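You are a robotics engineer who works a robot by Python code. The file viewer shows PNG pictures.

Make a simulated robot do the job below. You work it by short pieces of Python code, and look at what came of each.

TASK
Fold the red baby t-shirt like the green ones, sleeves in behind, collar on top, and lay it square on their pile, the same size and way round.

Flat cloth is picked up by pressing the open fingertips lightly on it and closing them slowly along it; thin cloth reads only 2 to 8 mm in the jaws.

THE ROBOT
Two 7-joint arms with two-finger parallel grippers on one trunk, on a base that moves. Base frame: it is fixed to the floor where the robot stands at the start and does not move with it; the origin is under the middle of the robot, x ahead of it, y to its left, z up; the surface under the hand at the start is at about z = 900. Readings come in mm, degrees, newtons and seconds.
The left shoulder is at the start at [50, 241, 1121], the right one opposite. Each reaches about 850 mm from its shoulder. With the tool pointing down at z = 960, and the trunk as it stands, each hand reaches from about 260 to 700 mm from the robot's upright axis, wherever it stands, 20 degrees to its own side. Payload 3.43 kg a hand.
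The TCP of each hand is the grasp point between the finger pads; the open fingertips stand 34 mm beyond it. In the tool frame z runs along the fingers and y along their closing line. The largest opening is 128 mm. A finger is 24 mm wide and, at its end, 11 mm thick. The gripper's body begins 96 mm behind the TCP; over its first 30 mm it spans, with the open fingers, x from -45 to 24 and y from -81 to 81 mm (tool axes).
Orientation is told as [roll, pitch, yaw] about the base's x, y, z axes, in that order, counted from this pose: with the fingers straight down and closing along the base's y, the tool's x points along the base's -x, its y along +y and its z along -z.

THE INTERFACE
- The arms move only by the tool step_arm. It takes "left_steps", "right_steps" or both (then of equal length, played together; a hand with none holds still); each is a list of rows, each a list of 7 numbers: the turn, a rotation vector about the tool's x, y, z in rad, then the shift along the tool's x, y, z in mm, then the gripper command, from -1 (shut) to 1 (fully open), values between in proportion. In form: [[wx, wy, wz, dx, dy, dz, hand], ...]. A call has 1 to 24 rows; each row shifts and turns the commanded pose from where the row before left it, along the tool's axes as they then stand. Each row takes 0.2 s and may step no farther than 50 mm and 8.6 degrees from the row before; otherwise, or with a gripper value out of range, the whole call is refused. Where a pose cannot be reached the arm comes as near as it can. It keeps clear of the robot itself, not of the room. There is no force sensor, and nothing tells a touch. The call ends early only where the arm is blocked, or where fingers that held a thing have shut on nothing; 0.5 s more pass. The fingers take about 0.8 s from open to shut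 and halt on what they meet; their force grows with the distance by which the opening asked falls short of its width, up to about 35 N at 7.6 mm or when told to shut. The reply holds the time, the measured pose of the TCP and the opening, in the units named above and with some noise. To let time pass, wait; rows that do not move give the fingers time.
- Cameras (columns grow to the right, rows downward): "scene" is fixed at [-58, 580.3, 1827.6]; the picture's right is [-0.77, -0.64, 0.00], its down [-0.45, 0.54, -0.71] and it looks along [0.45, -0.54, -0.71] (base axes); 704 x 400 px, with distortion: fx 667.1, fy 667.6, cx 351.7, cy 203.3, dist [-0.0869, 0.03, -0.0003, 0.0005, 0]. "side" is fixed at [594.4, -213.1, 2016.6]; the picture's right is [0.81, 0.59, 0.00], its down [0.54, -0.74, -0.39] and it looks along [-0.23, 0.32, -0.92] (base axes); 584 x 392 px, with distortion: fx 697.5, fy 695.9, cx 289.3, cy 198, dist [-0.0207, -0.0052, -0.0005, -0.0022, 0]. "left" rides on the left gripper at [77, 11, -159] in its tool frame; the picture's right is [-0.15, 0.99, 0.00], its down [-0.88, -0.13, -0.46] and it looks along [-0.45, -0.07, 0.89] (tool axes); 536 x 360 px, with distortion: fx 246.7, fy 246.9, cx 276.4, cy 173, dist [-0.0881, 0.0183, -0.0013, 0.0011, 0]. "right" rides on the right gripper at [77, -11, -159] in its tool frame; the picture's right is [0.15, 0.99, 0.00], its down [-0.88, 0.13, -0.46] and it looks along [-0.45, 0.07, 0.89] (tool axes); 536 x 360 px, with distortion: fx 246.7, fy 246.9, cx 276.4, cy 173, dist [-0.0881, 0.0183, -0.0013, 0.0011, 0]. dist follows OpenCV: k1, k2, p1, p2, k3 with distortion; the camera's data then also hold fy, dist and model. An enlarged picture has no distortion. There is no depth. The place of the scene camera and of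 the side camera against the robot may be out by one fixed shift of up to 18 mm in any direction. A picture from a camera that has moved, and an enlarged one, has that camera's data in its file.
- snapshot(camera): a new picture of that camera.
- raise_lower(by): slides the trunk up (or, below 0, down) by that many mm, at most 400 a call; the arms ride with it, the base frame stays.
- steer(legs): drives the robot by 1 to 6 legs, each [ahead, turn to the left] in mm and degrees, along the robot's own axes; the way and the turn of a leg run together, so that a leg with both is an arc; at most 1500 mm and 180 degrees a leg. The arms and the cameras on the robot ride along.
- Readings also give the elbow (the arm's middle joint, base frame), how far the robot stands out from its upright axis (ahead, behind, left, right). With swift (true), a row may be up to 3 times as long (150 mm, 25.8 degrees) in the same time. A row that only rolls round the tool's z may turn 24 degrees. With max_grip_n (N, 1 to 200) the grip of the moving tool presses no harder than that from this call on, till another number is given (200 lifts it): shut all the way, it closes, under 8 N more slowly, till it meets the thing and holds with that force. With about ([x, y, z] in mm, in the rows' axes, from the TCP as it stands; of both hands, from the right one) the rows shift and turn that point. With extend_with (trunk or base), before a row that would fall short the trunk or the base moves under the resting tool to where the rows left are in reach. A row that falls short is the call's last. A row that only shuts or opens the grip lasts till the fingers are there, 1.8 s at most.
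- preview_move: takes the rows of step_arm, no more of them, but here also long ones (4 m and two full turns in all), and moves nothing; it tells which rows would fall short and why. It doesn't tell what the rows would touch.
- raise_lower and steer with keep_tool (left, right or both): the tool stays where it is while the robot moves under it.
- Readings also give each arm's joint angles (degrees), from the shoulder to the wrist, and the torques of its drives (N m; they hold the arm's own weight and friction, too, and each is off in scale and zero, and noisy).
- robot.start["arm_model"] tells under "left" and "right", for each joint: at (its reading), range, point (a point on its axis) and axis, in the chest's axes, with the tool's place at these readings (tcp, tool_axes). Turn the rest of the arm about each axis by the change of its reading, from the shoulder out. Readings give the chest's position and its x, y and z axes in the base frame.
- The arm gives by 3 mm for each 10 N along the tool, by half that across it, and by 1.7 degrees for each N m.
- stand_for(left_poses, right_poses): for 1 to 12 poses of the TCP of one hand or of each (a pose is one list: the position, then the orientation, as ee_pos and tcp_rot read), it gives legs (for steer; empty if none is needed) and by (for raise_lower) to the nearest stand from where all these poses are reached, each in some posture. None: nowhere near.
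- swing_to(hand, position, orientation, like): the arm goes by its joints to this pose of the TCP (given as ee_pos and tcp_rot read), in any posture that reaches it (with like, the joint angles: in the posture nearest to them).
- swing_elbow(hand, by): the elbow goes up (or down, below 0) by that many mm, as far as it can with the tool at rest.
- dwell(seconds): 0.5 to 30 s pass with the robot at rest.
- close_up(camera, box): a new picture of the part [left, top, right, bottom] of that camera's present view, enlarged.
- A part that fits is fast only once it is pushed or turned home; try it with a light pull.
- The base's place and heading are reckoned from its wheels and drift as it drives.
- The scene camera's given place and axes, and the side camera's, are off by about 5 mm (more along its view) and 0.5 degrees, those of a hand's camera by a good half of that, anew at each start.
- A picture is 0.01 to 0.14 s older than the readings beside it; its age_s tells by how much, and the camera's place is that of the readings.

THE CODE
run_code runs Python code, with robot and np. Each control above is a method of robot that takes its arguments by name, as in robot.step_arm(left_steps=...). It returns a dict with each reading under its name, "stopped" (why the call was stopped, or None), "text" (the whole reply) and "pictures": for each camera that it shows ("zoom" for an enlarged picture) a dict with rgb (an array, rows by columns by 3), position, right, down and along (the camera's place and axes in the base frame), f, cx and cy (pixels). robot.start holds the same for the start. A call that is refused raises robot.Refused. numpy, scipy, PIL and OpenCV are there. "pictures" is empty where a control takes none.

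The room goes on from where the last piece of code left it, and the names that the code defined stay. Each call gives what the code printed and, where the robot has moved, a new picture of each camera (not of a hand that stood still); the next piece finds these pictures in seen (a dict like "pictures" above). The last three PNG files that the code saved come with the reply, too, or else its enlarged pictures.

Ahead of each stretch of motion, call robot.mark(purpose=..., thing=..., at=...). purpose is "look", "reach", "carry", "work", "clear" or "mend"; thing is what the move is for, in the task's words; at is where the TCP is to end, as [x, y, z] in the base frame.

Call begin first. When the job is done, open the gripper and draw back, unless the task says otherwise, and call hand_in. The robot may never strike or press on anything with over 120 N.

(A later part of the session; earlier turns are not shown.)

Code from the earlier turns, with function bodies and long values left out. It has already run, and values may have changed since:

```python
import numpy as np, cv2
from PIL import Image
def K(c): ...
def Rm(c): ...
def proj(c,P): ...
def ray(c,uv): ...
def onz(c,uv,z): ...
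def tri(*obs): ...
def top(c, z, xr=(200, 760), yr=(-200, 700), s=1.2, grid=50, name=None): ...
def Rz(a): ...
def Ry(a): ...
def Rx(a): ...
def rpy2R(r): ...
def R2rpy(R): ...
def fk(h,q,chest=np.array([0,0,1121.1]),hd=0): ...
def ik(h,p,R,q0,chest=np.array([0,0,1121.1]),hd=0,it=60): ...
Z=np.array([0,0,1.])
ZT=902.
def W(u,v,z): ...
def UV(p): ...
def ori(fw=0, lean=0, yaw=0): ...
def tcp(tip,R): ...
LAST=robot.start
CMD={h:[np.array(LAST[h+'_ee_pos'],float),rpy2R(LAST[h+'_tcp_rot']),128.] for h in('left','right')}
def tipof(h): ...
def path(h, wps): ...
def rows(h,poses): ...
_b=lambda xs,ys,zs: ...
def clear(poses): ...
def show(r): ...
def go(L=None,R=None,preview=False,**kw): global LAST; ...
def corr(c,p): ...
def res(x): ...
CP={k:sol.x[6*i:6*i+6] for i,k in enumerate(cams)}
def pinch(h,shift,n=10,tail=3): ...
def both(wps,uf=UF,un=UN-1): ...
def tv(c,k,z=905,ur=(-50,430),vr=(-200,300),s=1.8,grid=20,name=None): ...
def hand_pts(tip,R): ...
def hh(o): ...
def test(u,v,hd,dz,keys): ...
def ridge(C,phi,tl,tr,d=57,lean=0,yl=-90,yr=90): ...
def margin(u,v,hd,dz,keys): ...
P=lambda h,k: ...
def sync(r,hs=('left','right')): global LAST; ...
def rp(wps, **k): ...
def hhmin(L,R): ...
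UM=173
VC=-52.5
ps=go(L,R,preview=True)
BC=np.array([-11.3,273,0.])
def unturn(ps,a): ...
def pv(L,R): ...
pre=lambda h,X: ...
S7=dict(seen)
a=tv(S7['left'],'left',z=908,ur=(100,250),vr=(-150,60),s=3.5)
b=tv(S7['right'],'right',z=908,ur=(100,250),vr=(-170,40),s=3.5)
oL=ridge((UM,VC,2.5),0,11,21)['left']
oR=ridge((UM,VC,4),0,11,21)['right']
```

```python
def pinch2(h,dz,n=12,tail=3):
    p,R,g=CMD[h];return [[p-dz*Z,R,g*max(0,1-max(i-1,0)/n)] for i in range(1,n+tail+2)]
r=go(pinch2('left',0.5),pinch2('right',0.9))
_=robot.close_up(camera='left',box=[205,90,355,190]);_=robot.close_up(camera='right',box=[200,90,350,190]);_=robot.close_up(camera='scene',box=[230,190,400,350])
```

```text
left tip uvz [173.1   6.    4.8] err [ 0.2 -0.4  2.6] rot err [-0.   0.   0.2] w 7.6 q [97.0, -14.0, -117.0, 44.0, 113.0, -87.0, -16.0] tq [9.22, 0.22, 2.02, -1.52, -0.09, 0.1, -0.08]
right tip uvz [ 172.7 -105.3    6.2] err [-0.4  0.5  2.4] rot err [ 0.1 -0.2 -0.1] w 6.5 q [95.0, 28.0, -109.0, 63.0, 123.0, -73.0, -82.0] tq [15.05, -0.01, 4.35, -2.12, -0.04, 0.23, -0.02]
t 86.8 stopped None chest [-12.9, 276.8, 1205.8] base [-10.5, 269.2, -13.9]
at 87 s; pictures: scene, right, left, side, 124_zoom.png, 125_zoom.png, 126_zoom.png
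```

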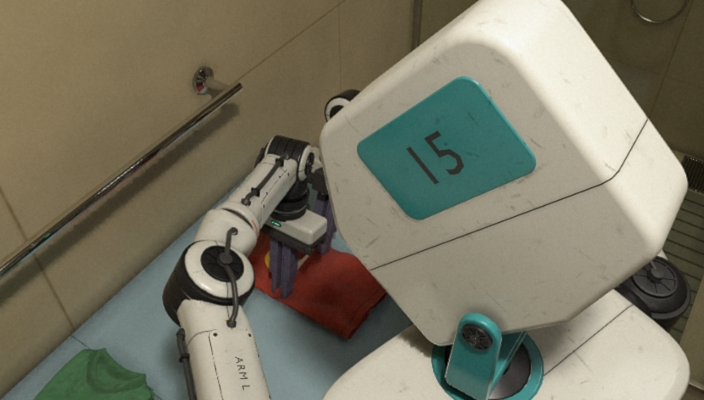

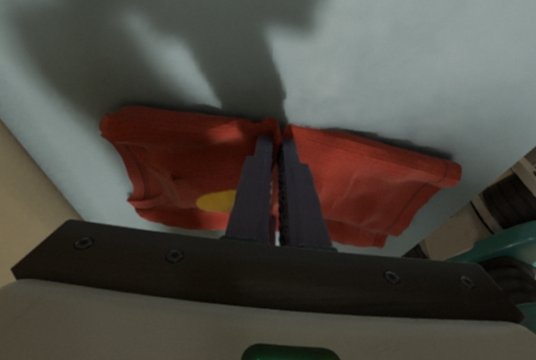

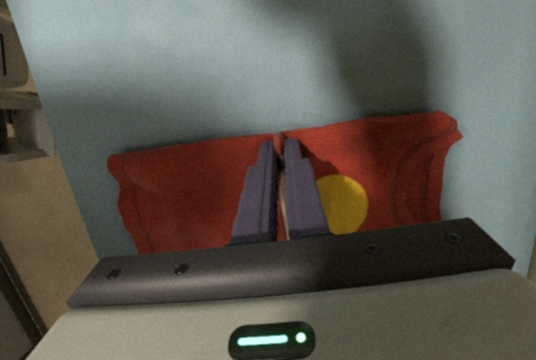

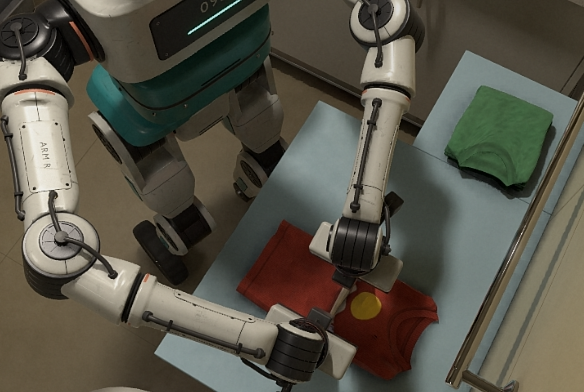

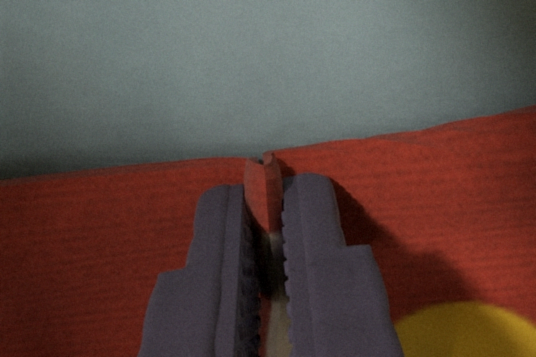

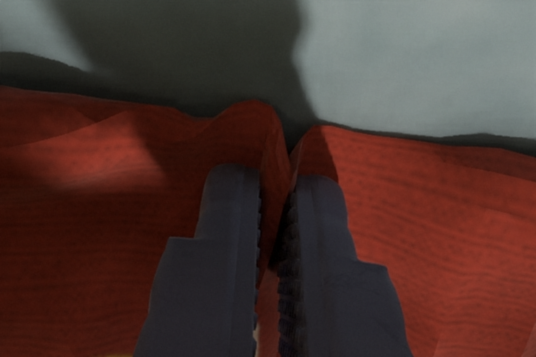

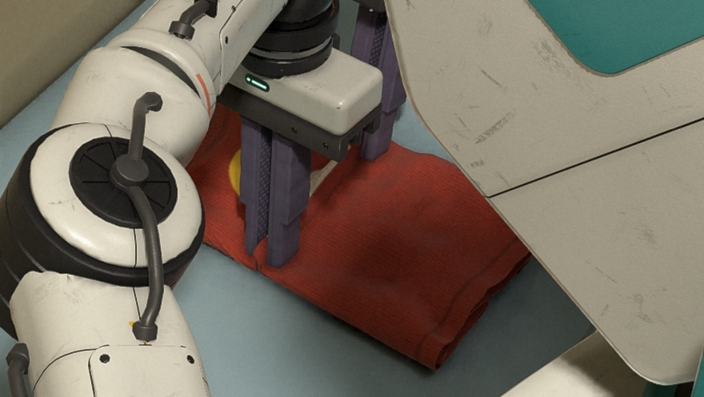

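```python
L,R=rp([(0,(UM,VC,4),0,11,21,0),(2,(UM,VC,18),0,11,21,0),(7,(UM,VC+2,90),0,11,21,0),(12,(UM,VC+10,165),0,11,21,0),(16,(UM,VC+26,200),0,11,21,0)])
print(pv(L,R))
robot.mark(purpose='work',thing='red t-shirt, fold in half by lifting its middle',at=L[-1][0].tolist())
r=go(L,R)
_=robot.close_up(camera='left',box=[190,70,370,190]);_=robot.close_up(camera='right',box=[185,70,365,190]);_=robot.close_up(camera='scene',box=[200,150,400,340])
```

```text
every row is in reach
left tip uvz [172.8  32.3 200. ] err [-0.1 -0.2 -0.2] rot err [0.1 0.1 0.2] w 7.4 q [116.0, -10.0, -108.0, 44.0, 120.0, -104.0, -19.0] tq [10.56, 2.89, 2.56, -2.27, -0.11, -0.29, -0.05]
right tip uvz [173.3 -80.  200.9] err [ 0.3 -0.   0.2] rot err [ 0.  -0.1 -0.1] w 6.3 q [113.0, 24.0, -104.0, 59.0, 131.0, -91.0, -75.0] tq [16.57, -0.54, 5.24, -2.94, 0.47, 0.2, -0.08]
t 90.5 stopped None chest [-12.0, 276.3, 1207.3] base [-10.5, 269.2, -13.9]
at 91 s; pictures: scene, right, left, side, 130_zoom.png, 131_zoom.png, 132_zoom.png
```

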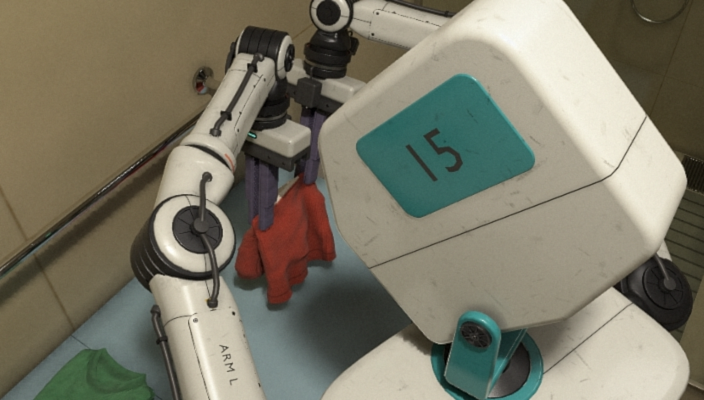

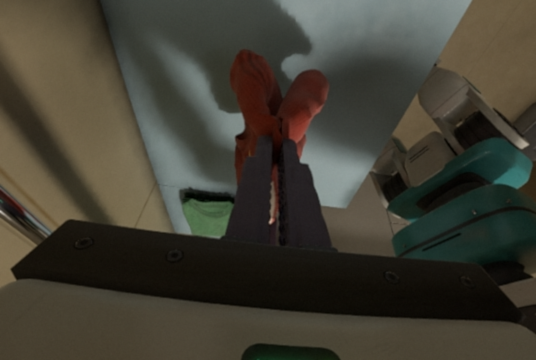

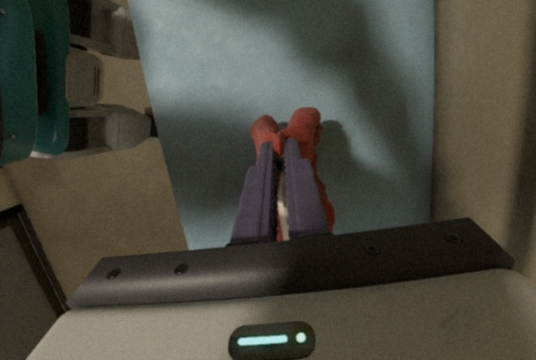

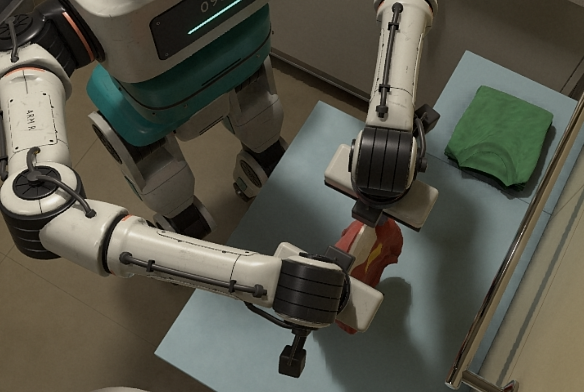

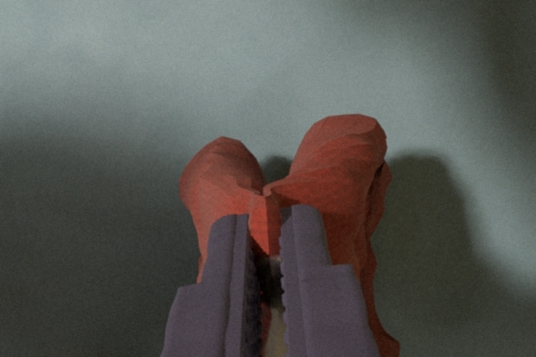

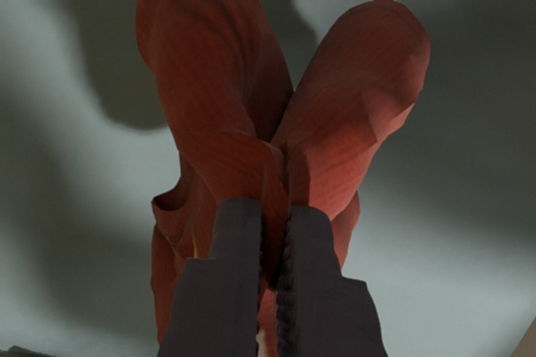

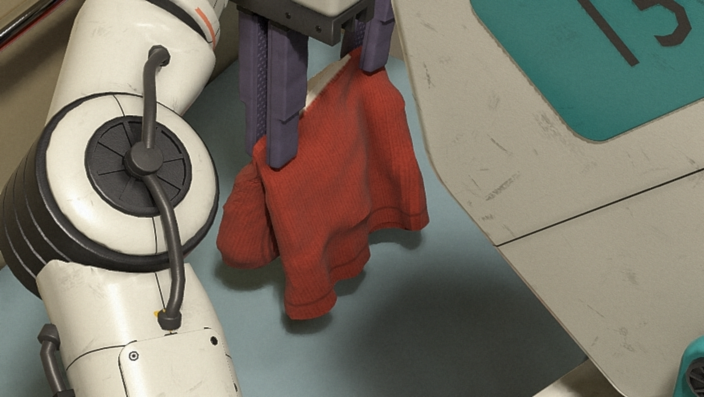

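```python
S8=dict(seen)
tv(robot.close_up(camera='side',box=[425,70,575,205])['pictures']['zoom'],'side',z=930,ur=(180,380),vr=(230,470),s=3.6,name='a.png')
zsx=robot.close_up(camera='scene',box=[220,170,350,320])['pictures']['zoom']
zsd=robot.close_up(camera='side',box=[310,200,440,345])['pictures']['zoom']
Image.fromarray(zsx['rgb']).save('b.png');Image.fromarray(zsd['rgb']).save('c.png')
C=lambda k,S=S8:corr(S[k],CP[k])
print(UV(tri((C('scene'),(277,303)),(C('left'),(262,124)))[0]).round(),tri((C('scene'),(277,303)),(C('left'),(262,124)))[1])
print(UV(tri((C('scene'),(333,260)),(C('right'),(318,76)))[0]).round(),tri((C('scene'),(333,260)),(C('right'),(318,76)))[1])
print(UV(tri((C('scene'),(245,275)),(C('left'),(310,112)))[0]).round(),tri((C('scene'),(245,275)),(C('left'),(310,112)))[1])
```

```text
[145.  51.  51.] [1.9552533635710228, 1.9552533635709564]
[126. -77.  42.] [0.3326812821979741, 0.3326812821978541]
[208.  56.  83.] [2.8388705954437965, 2.8388705954437876]
at 92 s; pictures: a.png, b.png, c.png
```

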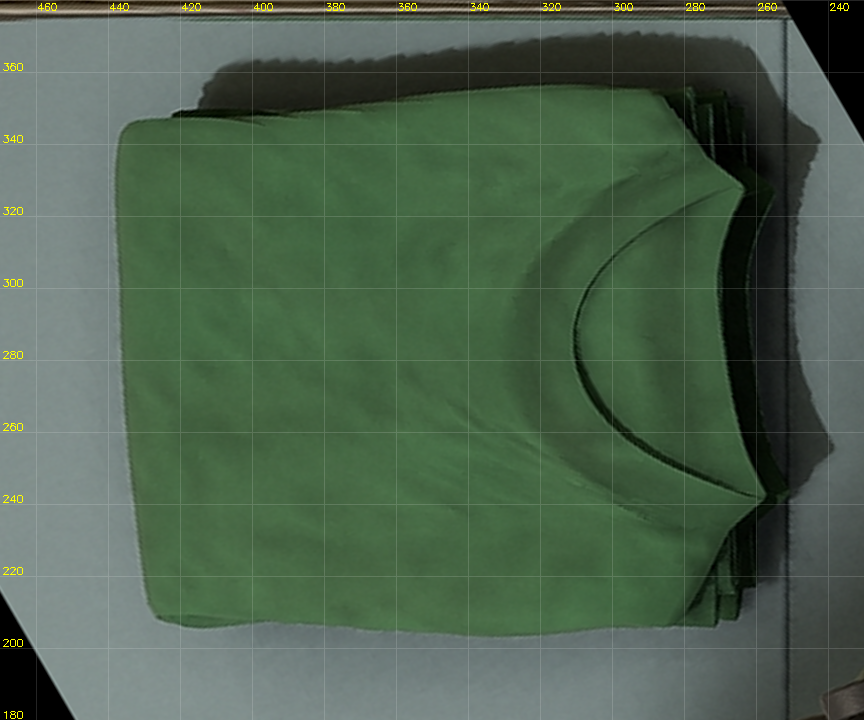

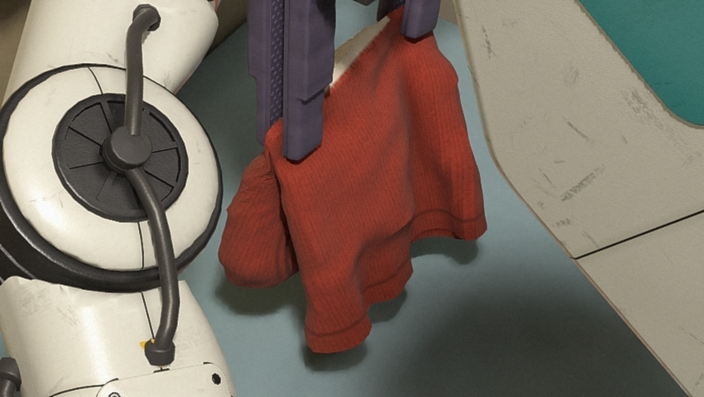

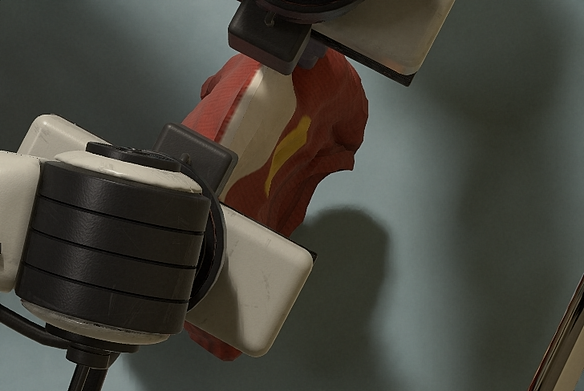

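```python
def unarc(ps,s,a):
    hd=np.radians(LAST['robot x, y, heading'][2]+a/2);d=s*np.array([np.cos(hd),np.sin(hd),0]);B=Rz(-a)
    return [[BC+B@(p-BC-d),B@R,g] for p,R,g in ps]
PH=-87.5;UC=280
LAY=[(0,(UC,226,196),PH,20,30,0,14),(3,(UC,262,183),PH,20,30,0,15),(6,(UC,300,160),PH,22,32,0,15),(10,(UC,345,119),PH,28,38,0,12),(14,(UC,385,76),PH,32,42,0,8),(17,(UC,410,50),PH,32,42,0,4)]
Ld,Rd=rp(LAY);print(clear(Ld),hhmin(Ld,Rd))
sub=lambda X,ix:[X[i] for i in ix]
for a,s in((30,26),(33,26),(36,26)):
    Lr,Rr_=rp([(0,(UM,VC+26,200),0,11,21,0,0),(3,(177,-15,205),-30,13,23,0,4),(6,(183,-15,208),-75,17,27,0,10),(9,(185,-35,208),PH-a,20,30,0,14)])
    L0,R0_=rp([(0,(262,215,208),PH,20,30,0,14),(1,(UC,226,196),PH,20,30,0,14)])
    Le,Re=rp([(0,(UC,410,50),PH,32,42,0,4),(1,(UC,440,52),PH,32,42,0,0)])
    ix=[0,2,4,6,8,10,12,14,16]
    print(a,s,pv(Lr+unarc(L0+sub(Ld,ix)+Le,s,a),Rr_+unarc(R0_+sub(Rd,ix)+Re,s,a)))
```

```text
(20, 51) 27
30 26 every row is in reach
33 26 every row is in reach
36 26 every row is in reach
at 92 s; pictures: scene, side
```

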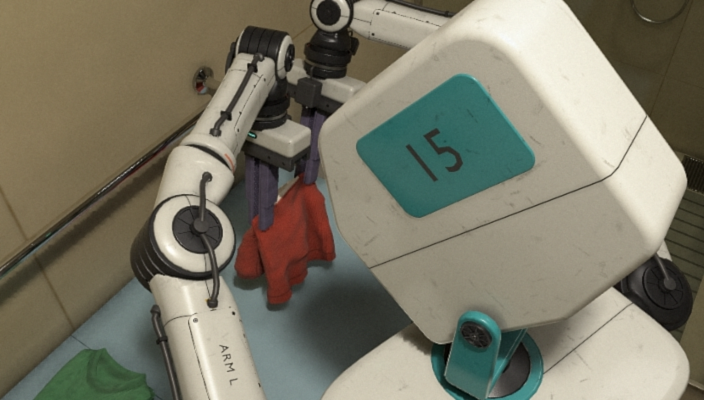

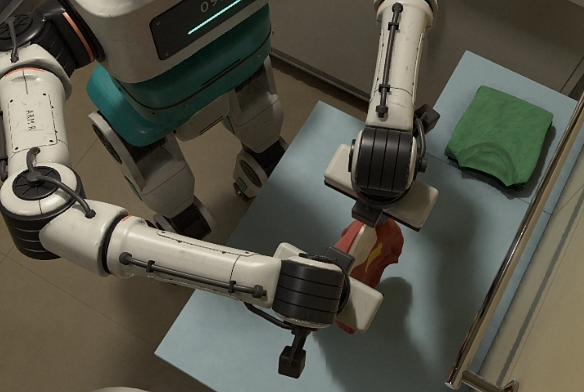

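```python
a,s=30,26
Lr,Rr_=rp([(0,(UM,VC+26,200),0,11,21,0,0),(3,(174,-23,202),-9,11.5,21.5,0,1.5),(8,(176,-20,206),-42,14,24,0,6),(14,(177,-27,208),-82,17,27,0,11),(19,(176,-40,208),-111,19.5,29.5,0,13.5),(22,(175,-44,208),PH-a,20,30,0,14)])
t=pv(Lr,Rr_);print(t,clear(Lr),hhmin(Lr,Rr_))
if t.startswith('every'):
    robot.mark(purpose='carry',thing='red t-shirt, to the green pile',at=Ld[-1][0].tolist())
    r=go(Lr,Rr_)
    _=robot.close_up(camera='left',box=[190,70,370,190]);_=robot.close_up(camera='right',box=[185,50,380,190]);_=robot.close_up(camera='scene',box=[200,130,400,320])
```

```text
every row is in reach (96, 128) 37
left tip uvz [229.1 -71.5 208.8] err [0.5 0.2 0.2] rot err [ 0.1  0.2 -0. ] w 7.0 q [111.0, 2.0, -95.0, 61.0, 103.0, -74.0, -126.0] tq [10.82, 0.86, 4.1, -1.47, -0.23, 0.46, -0.16]
right tip uvz [129.2 -19.9 209.3] err [ 0.2 -0.2 -0.1] rot err [-0.1 -0.2  0. ] w 4.7 q [146.0, 3.0, -124.0, 102.0, 112.0, -71.0, 84.0] tq [11.23, 3.29, 2.81, -5.58, -0.38, -0.07, 0.03]
t 96.7 stopped None chest [-12.0, 276.4, 1206.6] base [-10.5, 269.2, -13.9]
at 97 s; pictures: scene, right, left, side, 143_zoom.png, 144_zoom.png, 145_zoom.png
```

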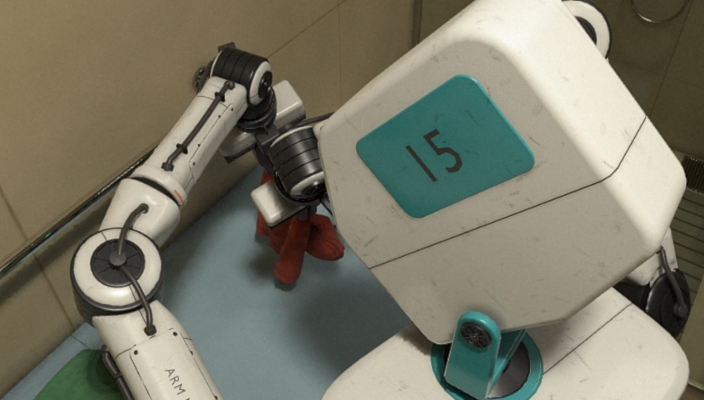

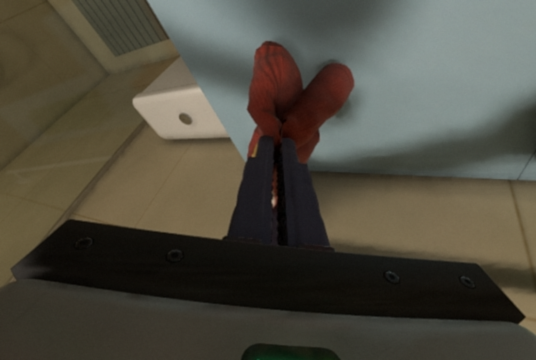

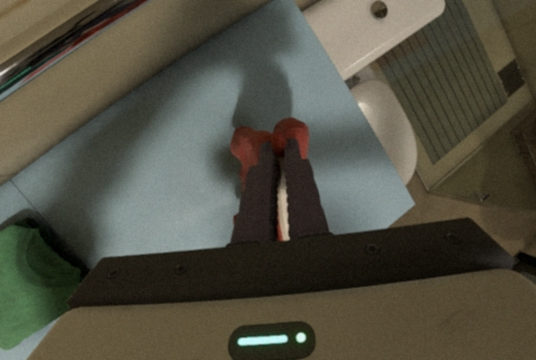

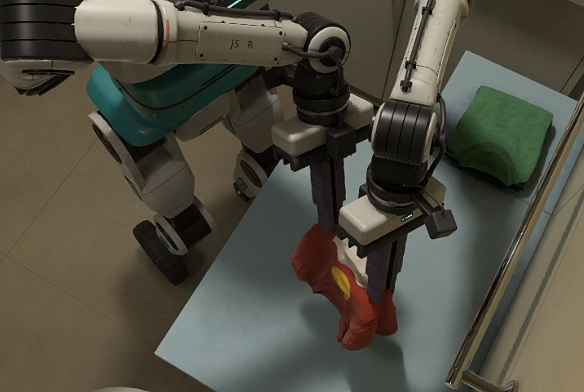

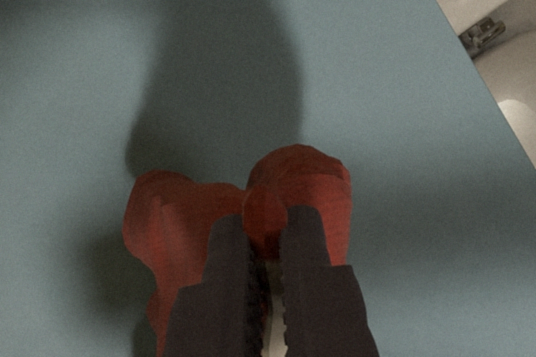

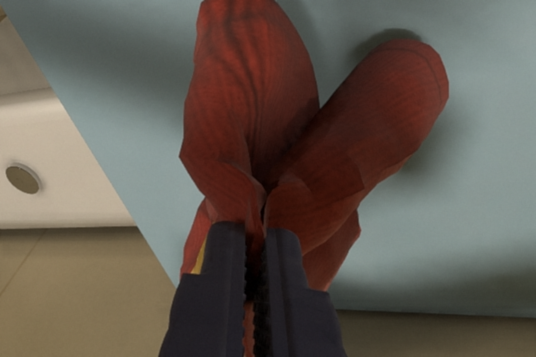

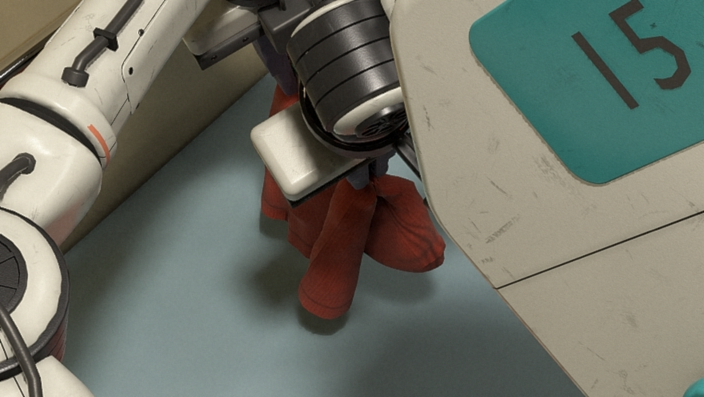

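```python
S9=dict(seen)
q1=robot.close_up(camera='side',box=[270,210,420,360])['pictures']['zoom']
q2=robot.close_up(camera='scene',box=[240,195,360,305])['pictures']['zoom']
q3=robot.close_up(camera='right',box=[235,90,325,150])['pictures']['zoom']
C=lambda k,S=S9:corr(S[k],CP[k])
for o in([(C('scene'),(287,286)),(C('right'),(343,68))],[(C('scene'),(262,236)),(C('left'),(238,131)),(C('side'),(392,334))],[(C('scene'),(341,255)),(C('right'),(268,42)),(C('side'),(294,264))]):
    P,e=tri(*o);print(UV(P).round(),np.round(e,1))
```

```text
[166.   1.  23.] [1.9 1.9]
[273. -63.  28.] [0.8 0.8 0.9]
[ 92. -58.  90.] [4.2 5.5 1.6]
at 98 s; pictures: 147_zoom.png, 148_zoom.png, 149_zoom.png
```

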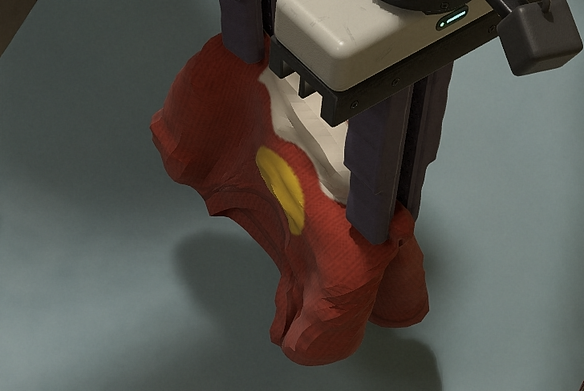

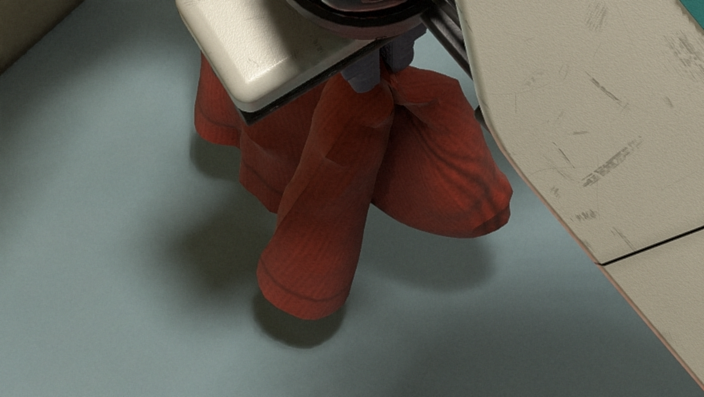

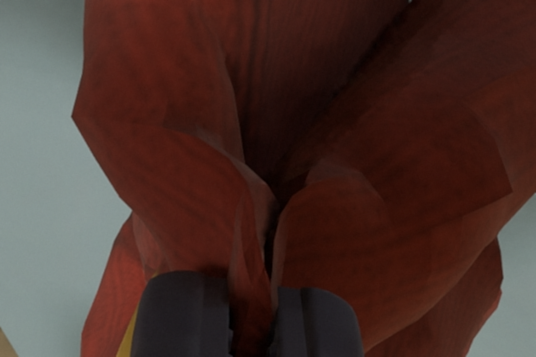

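```python
cs,cc=corr(q1,CP['side']),corr(q2,CP['scene'])
for nm,o in(('far hem',[(cs,(405,325)),(cc,(212,142))]),('S8 left hem',[(corr(zsd,CP['side']),(205,92)),(corr(zsx,CP['scene']),(325,350))]),('near shoulder',[(cs,(152,125)),(cc,(510,205))])):
    P,e=tri(*o);print(nm,UV(P).round(),np.round(e,1))
def draw(c,pts,name):
    im=np.ascontiguousarray(c['rgb']).copy()
    for lab,p in pts:
        u,v=proj(c,p);cv2.circle(im,(int(u),int(v)),3,(0,255,255),1);cv2.putText(im,lab,(int(u)+4,int(v)),0,0.4,(0,255,255),1)
    Image.fromarray(im).save(name)
pts=[('L',tipof('left')),('R',tipof('right'))]+[(f'n{z}',W(166-(z-23)*.2,1,z)) for z in(0,23,60)]+[(f'f{z}',W(273,-63,z)) for z in(0,28,60)]
draw(cs,pts,'a.png');draw(cc,pts,'b.png')
draw(corr(robot.close_up(camera='right',box=[200,20,400,160])['pictures']['zoom'],CP['right']),pts,'c.png')
```

```text
far hem [272. -65.  31.] [3. 3.]
S8 left hem [140.  46.  48.] [12.7 12.7]
near shoulder [ 88. -56. 107.] [0.1 0.1]
at 98 s; pictures: a.png, b.png, c.png
```

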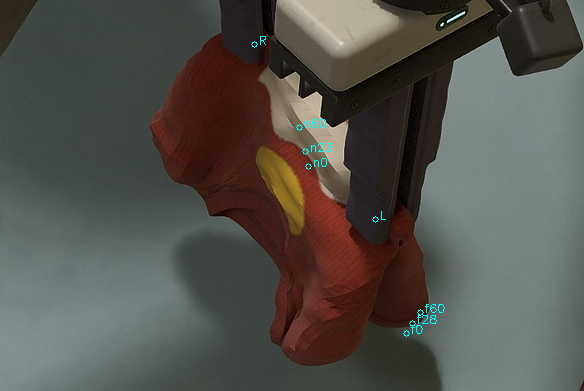

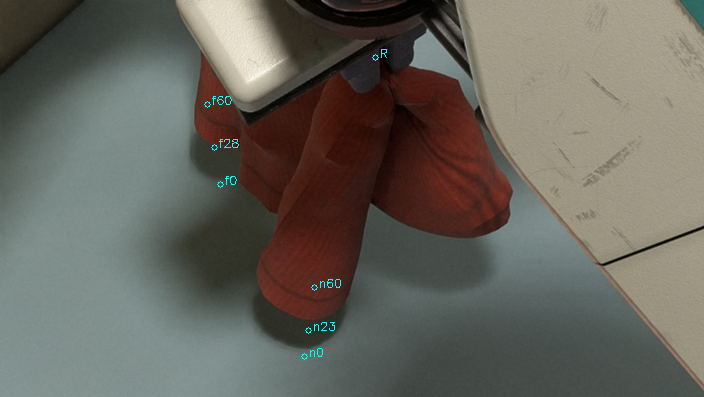

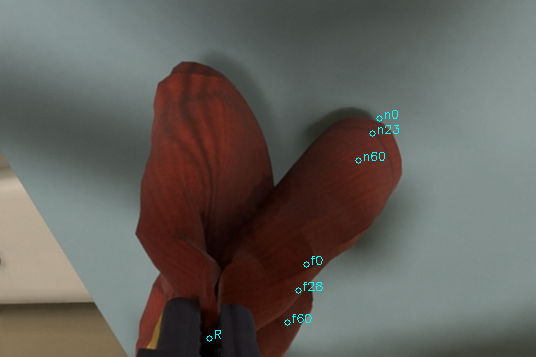

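```python
def rel(p,Cc,phi):
    d=UV(p)-np.array(Cc,float);d=Rz(-phi)@d;return np.array([d[1],-d[0],d[2]]).round()  # along (to left hand), across (to hem side), up
C9=(175,-44,208);p9=PH-30
for nm,px,z in(('near shoulder',(152,125),95),('far shoulder',(335,360),75),('near collar tip',(210,215),55),('far collar tip',(275,340),50),('sun',(281,190),160),('far hem',(405,322),52)):
    print(nm,rel(onz(cs,px,ZT+z),C9,p9))
for nm,px,z in(('near hem',(303,288),55),('far hem',(215,120),52),('near shoulder',(485,205),95)): print('scene',nm,rel(onz(cc,px,ZT+z),C9,p9))
cl,cr=C('left'),C('right')
for nm,px,z in(('far hem',(243,130),52),('far shoulder',(290,120),75)): print('left',nm,rel(onz(cl,px,ZT+z),C9,p9))
for nm,px,z in(('near hem',(338,66),55),('near shoulder',(270,42),95)): print('right',nm,rel(onz(cr,px,ZT+z),C9,p9))
C8=(UM,VC+26,200)
cl,cr,c8=C('left',S8),C('right',S8),C('scene',S8)
for nm,c,px,z in(('far hem',cl,(265,117),45),('far shoulder',cl,(305,109),70),('near hem',cr,(314,72),45),('near shoulder',cr,(245,50),85),('far hem sc',c8,(279,296),45),('near hem sc',c8,(328,253),45)): print('before',nm,rel(onz(c,px,ZT+z),C8,0))
```

```text
near shoulder [ -75.  -49. -113.]
far shoulder [  94.  -32. -133.]
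near collar tip [ -20.  -42. -153.]
far collar tip [  63.  -51. -158.]
sun [ 12. -21. -48.]
far hem [  95.   20. -156.]
scene near hem [ -29.   36. -153.]
scene far hem [  91.   27. -156.]
scene near shoulder [ -57.  -46. -113.]
left far hem [  96.   21. -156.]
left far shoulder [ 100.  -44. -133.]
right near hem [ -50.   27. -153.]
right near shoulder [ -76.  -49. -113.]
before far hem [  85.   24. -155.]
before far shoulder [  89.  -32. -130.]
before near hem [ -56.   40. -155.]
before near shoulder [ -86.  -44. -115.]
before far hem sc [  63.   18. -155.]
before near hem sc [ -57.   33. -155.]
at 98 s; pictures: none, as the robot has not moved
```

```python
r=robot.steer(legs=[[22,30]]);sync(r)
print(r['left_tcp_rot'],r['right_tcp_rot'])
for h in('left','right'): print(h,R2rpy(ridge((0,0,0),PH,20,30,lean=14)[h][1]).round(1))
S10=dict(seen)
```

```text
left tip uvz [320.9 221.1 209.1] err [0. 0. 0.] rot err [0. 0. 0.] w 7.0 q [111.0, 2.0, -95.0, 61.0, 103.0, -74.0, -126.0] tq [11.25, 1.33, 4.2, -1.66, -0.23, 0.49, -0.05]
right tip uvz [208.7 218.4 209.2] err [0. 0. 0.] rot err [0. 0. 0.] w 4.7 q [146.0, 3.0, -124.0, 102.0, 112.0, -71.0, 83.0] tq [11.13, 2.85, 3.2, -5.54, -0.45, -0.07, -0.09]
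t 99.7 stopped None chest [10.1, 276.5, 1206.6] base [9.0, 278.2, 15.4]
[14.8, 19.3, -167.0] [-15.9, -29.0, 15.8]
left [  14.9   19.4 -166.3]
right [-16.1 -29.   16.7]
at 100 s; pictures: scene, right, left, side
```

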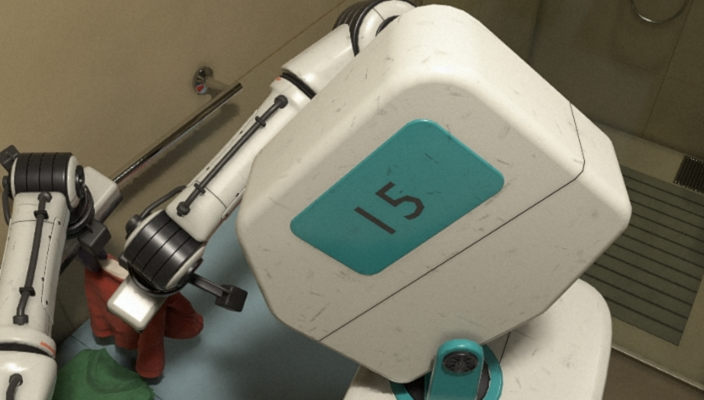

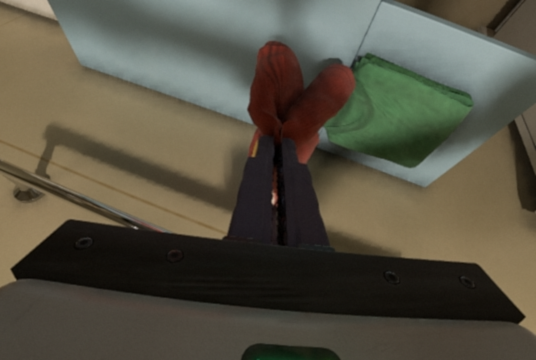

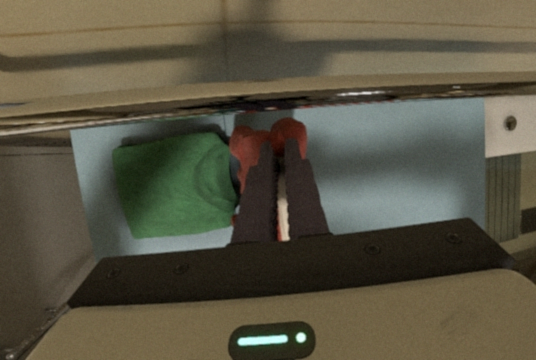

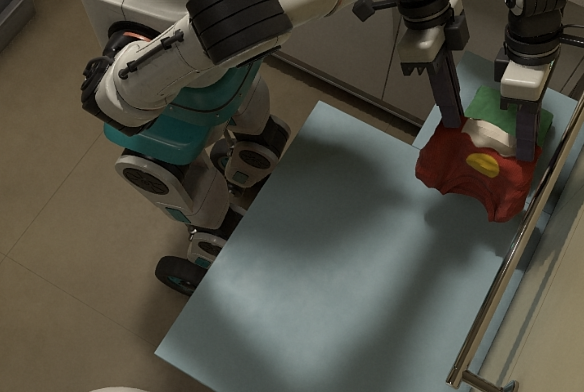

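```python
wl=robot.close_up(camera='left',box=[90,90,330,250])['pictures']['zoom'];wr=robot.close_up(camera='right',box=[235,20,490,190])['pictures']['zoom']
tv(wl,'left',z=930,ur=(170,400),vr=(150,470),s=2.8,name='a.png');tv(wr,'right',z=930,ur=(170,400),vr=(150,470),s=2.8,name='b.png')
cl=corr(S10['left'],CP['left']);print('left cam',UV(cl['position']).round())
for px in[(276,86),(276,107),(130,99),(130,119),(450,76),(450,97)]: print(px,UV(onz(cl,px,ZT+276)).round())
Image.fromarray(robot.close_up(camera='side',box=[400,0,584,240])['pictures']['zoom']['rgb']).save('c.png')
```

```text
left cam [254. -39. 416.]
(276, 86) [270. -80. 276.]
(276, 107) [260. -74. 276.]
(130, 99) [307. -11. 276.]
(130, 119) [299.  -5. 276.]
(450, 76) [ 213. -185.  276.]
(450, 97) [ 201. -178.  276.]
at 101 s; pictures: a.png, b.png, c.png
```

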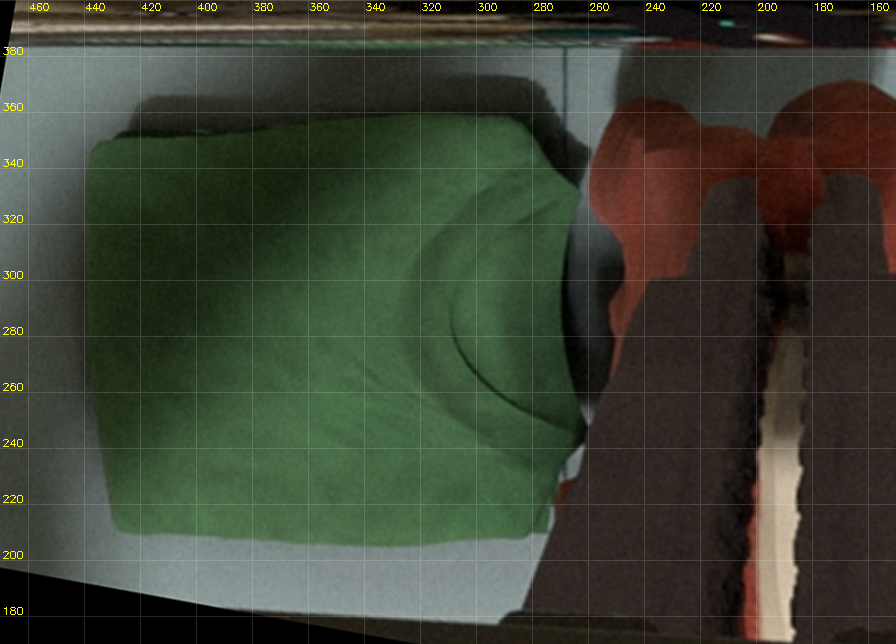

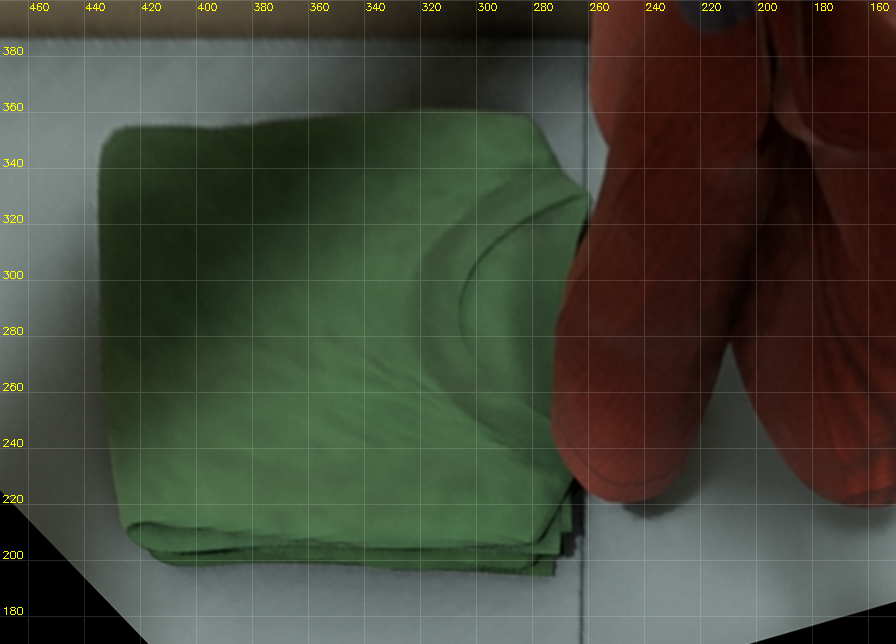

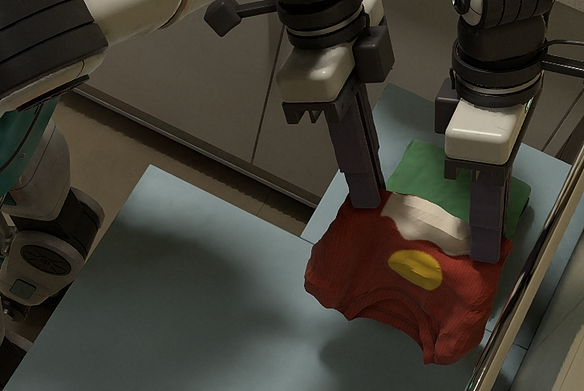

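```python
S10=dict(seen)
cl=corr(S10['left'],CP['left']);print('left cam',UV(cl['position']).round())
for px in[(276,86),(276,107),(130,99),(130,119),(450,76),(450,97)]: print(px,UV(onz(cl,px,ZT+276)).round())
LAY=[(0,(265,220,208),PH-0.7,20,30,0,14),(3,(267,233,193),PH,20,30,0,15),(6,(269,263,181),PH,20,30,0,15),(9,(272,300,159),PH,22,32,0,15),(13,(276,345,119),PH,27,37,0,12),(17,(279,385,77),PH,32,42,0,8),(20,(280,408,54),PH,32,42,0,5)]
Ld,Rd=rp(LAY);print(clear(Ld),hhmin(Ld,Rd));t=pv(Ld,Rd);print(t)
```

```text
left cam [327. 261. 416.]
(276, 86) [361. 233. 276.]
(276, 107) [349. 234. 276.]
(130, 99) [360. 312. 276.]
(130, 119) [350. 313. 276.]
(450, 76) [362. 113. 276.]
(450, 97) [348. 114. 276.]
(20, 62) 27
every row is in reach
at 101 s; pictures: scene, side
```

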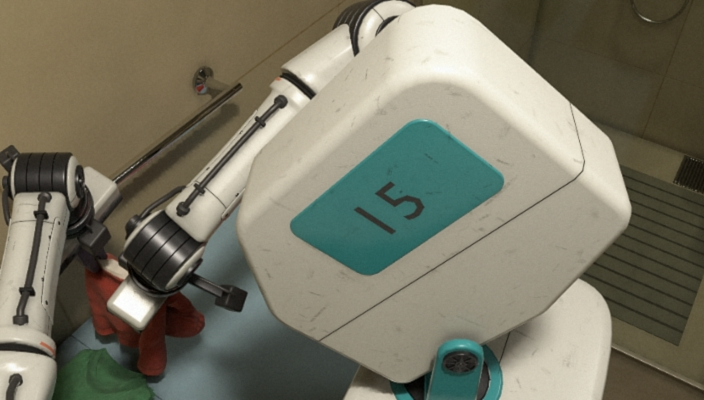

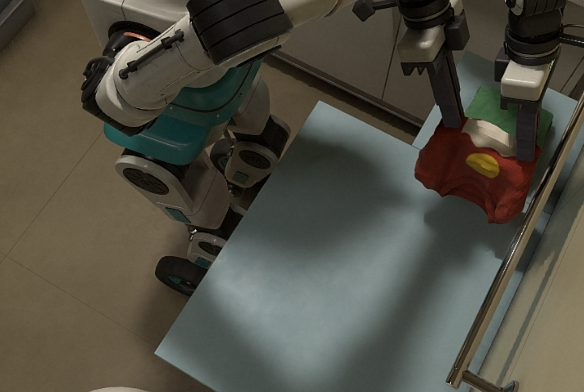

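```python
LAY=[(0,(265,220,208),PH-0.7,20,30,0,14),(4,(267,236,186),PH,20,30,0,15),(7,(269,266,177),PH,20,30,0,15),(10,(272,302,156),PH,22,32,0,15),(14,(276,345,118),PH,27,37,0,12),(18,(279,385,77),PH,32,42,0,8),(21,(280,408,54),PH,32,42,0,5)]
Ld,Rd=rp(LAY)
robot.mark(purpose='carry',thing='red t-shirt, lay it on the green pile',at=Ld[-1][0].tolist())
r=go(Ld[:11],Rd[:11])
_=robot.close_up(camera='left',box=[150,80,390,240]);_=robot.close_up(camera='right',box=[180,20,440,195]);_=robot.close_up(camera='side',box=[400,30,584,230])
```

```text
left tip uvz [334.  316.2 147.8] err [ 0.2  0.2 -0.3] rot err [-0.   0.1 -0.3] w 7.0 q [106.0, 18.0, -99.0, 75.0, 96.0, -65.0, -126.0] tq [11.48, -0.51, 4.93, -1.56, -0.27, 0.38, -0.1]
right tip uvz [221.6 311.4 148.5] err [ 0.   0.  -0.4] rot err [ 0.2 -0.   0. ] w 4.7 q [131.0, -12.0, -121.0, 87.0, 102.0, -74.0, 90.0] tq [13.07, 5.1, 3.06, -4.48, -0.62, -0.01, -0.06]
t 103.8 stopped None chest [10.1, 276.3, 1206.1] base [9.1, 278.2, 15.4]
at 104 s; pictures: scene, right, left, side, 159_zoom.png, 160_zoom.png, 161_zoom.png
```

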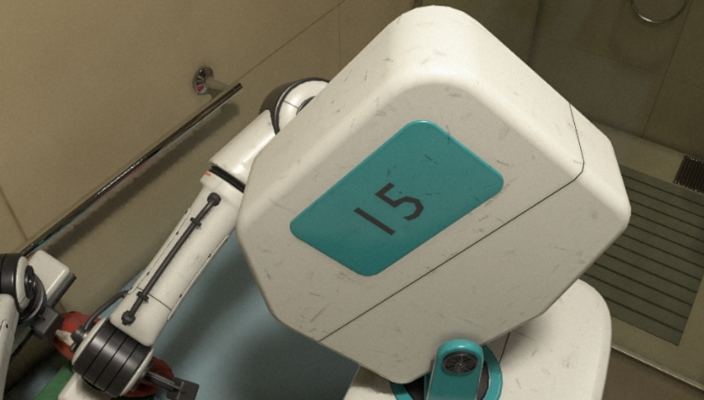

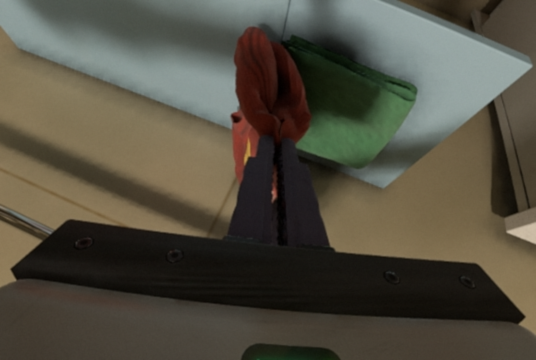

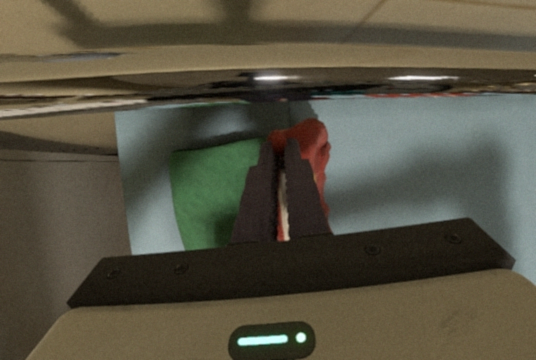

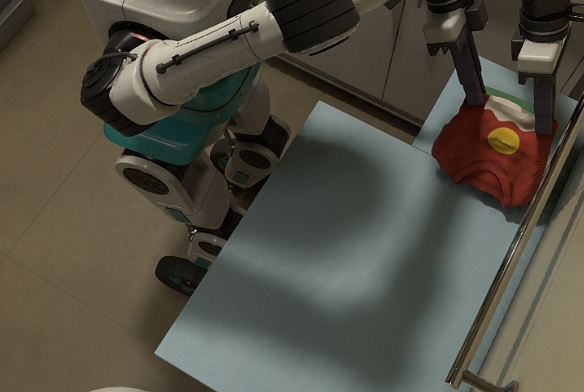

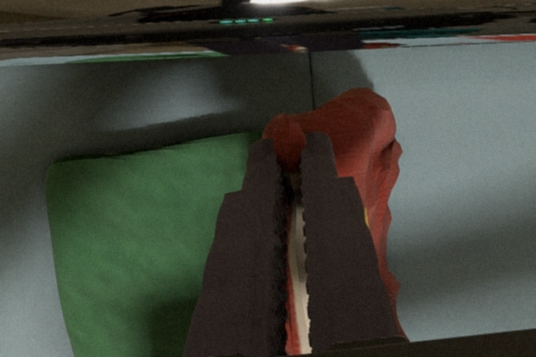

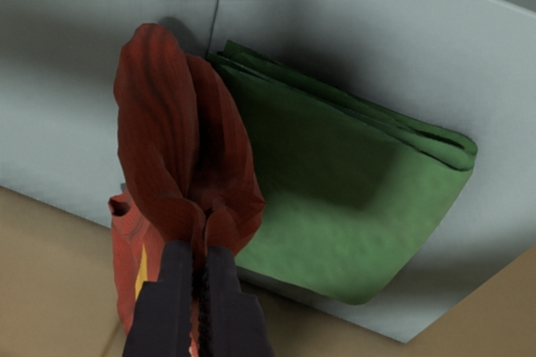

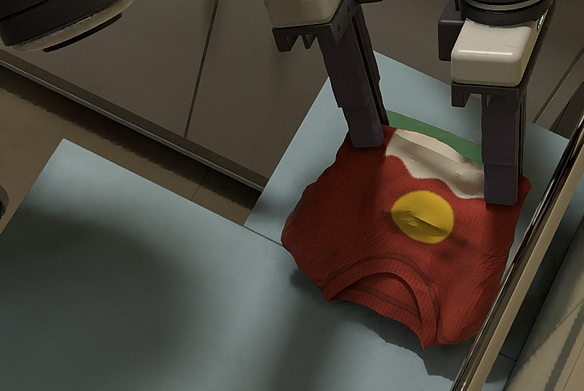

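```python
r=go(Ld[11:],Rd[11:])
def views(z=945):
    a=robot.close_up(camera='side',box=[415,55,584,225])['pictures']['zoom']
    tv(a,'side',z=z,ur=(160,400),vr=(210,480),s=3,name='a.png')
    Image.fromarray(robot.close_up(camera='right',box=[90,10,400,220])['pictures']['zoom']['rgb']).save('b.png')
    Image.fromarray(robot.close_up(camera='left',box=[200,50,500,250])['pictures']['zoom']['rgb']).save('c.png')
views()
```

```text
left tip uvz [342.1 410.7  56.2] err [-0.2 -0.2  0.7] rot err [-0.1 -0.1  0.1] w 7.0 q [101.0, 28.0, -110.0, 88.0, 74.0, -53.0, -117.0] tq [10.32, -0.76, 4.7, -1.45, -0.68, 0.31, -0.06]
right tip uvz [228.7 406.   57.5] err [-0.9 -0.2  1.1] rot err [0.  0.2 0.2] w 4.7 q [102.0, -17.0, -111.0, 77.0, 66.0, -82.0, 105.0] tq [12.47, 1.71, 5.61, -2.97, -0.59, -0.02, 0.08]
t 106.3 stopped None chest [10.1, 276.3, 1208.4] base [9.1, 278.2, 15.4]
at 107 s; pictures: scene, right, left, side, a.png, b.png, c.png
```

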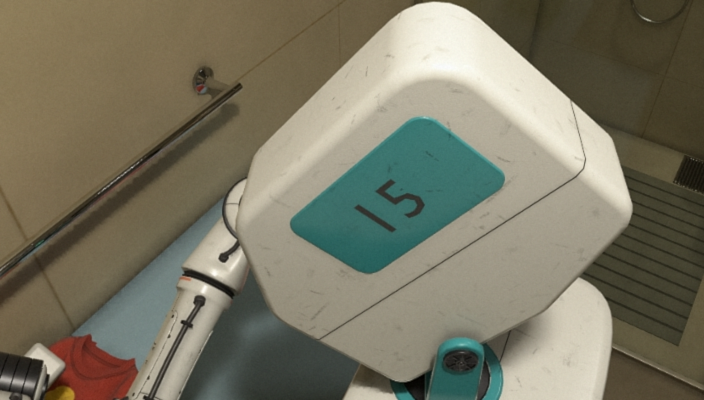

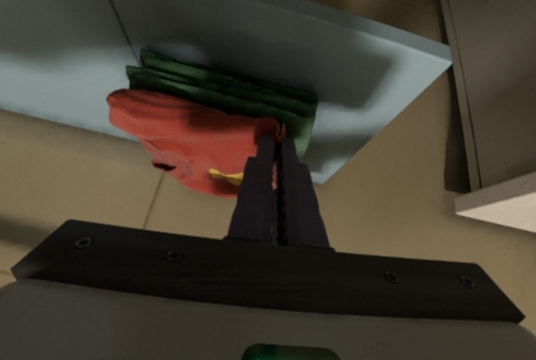

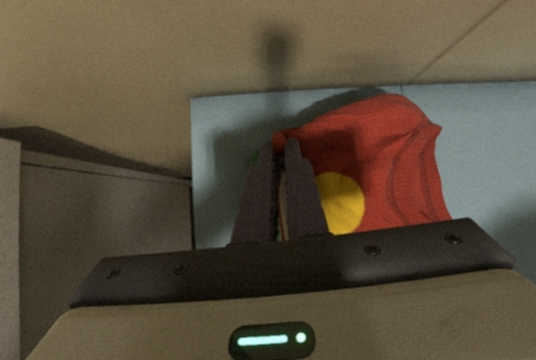

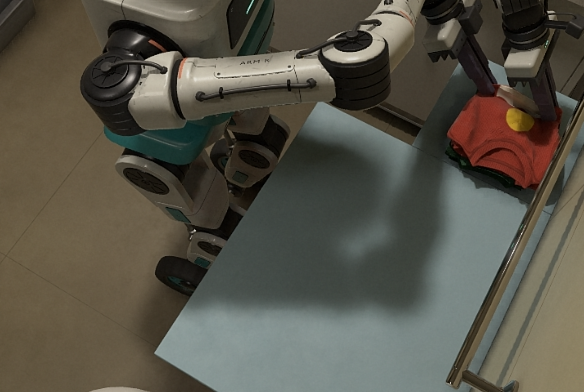

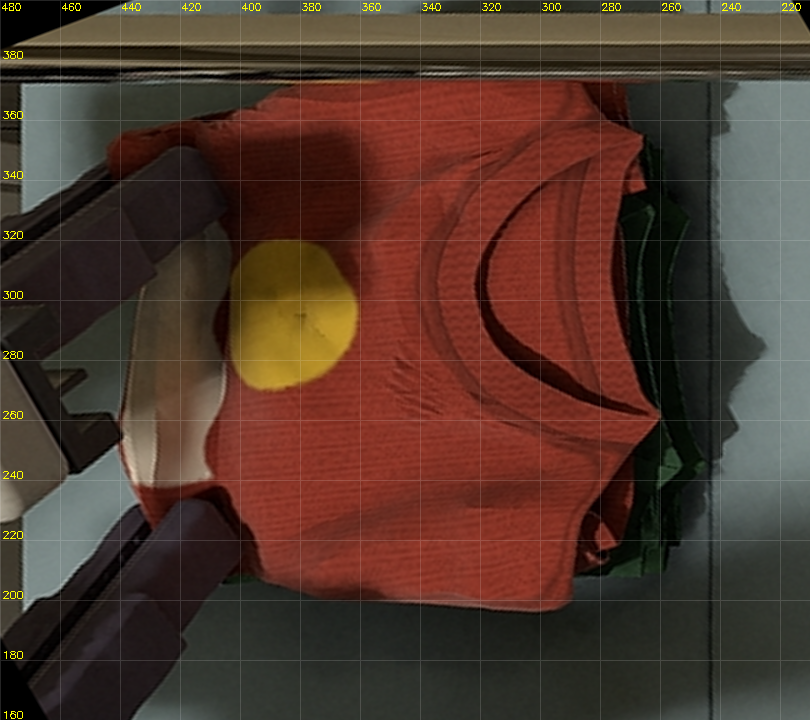

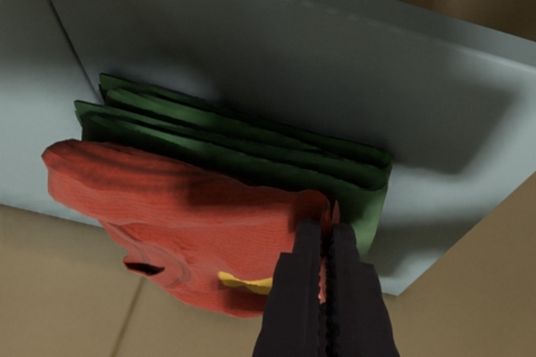

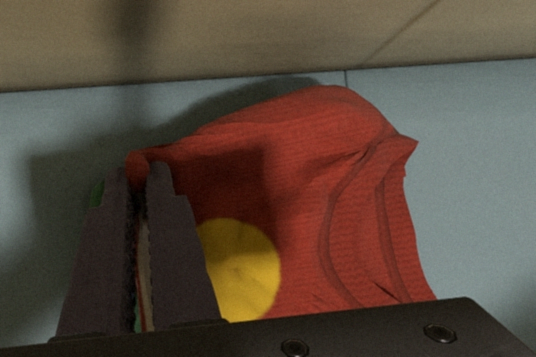

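```python
S11=dict(seen)
cl,cr,cs_,cc_=[corr(S11[k],CP[k]) for k in('left','right','side','scene')]
print('cams',UV(cl['position']).round(),UV(cr['position']).round())
for nm,o in(('far collar tip',[(cl,(441,128)),(cc_,(89,335))]),('near collar tip',[(cr,(154,163)),(cc_,(134,359))]),('near shoulder',[(cr,(108,97)),(cs_,(447,135))])):
    P,e=tri(*o);print(nm,UV(P).round(),np.round(e,1))
tv(robot.close_up(camera='left',box=[230,60,500,240])['pictures']['zoom'],'left',z=955,ur=(260,430),vr=(230,480),s=3,name='a.png')
Image.fromarray(robot.close_up(camera='scene',box=[20,315,170,400])['pictures']['zoom']['rgb']).save('b.png')
Image.fromarray(robot.close_up(camera='side',box=[435,110,565,205])['pictures']['zoom']['rgb']).save('c.png')
```

```text
cams [304. 416. 263.] [ 46. 393. 148.]
far collar tip [355. 265.  52.] [0.9 0.9]
near collar tip [250. 284.  81.] [19.9 19.9]
near shoulder [199. 280.  61.] [1.2 1.2]
at 111 s; pictures: a.png, b.png, c.png
```

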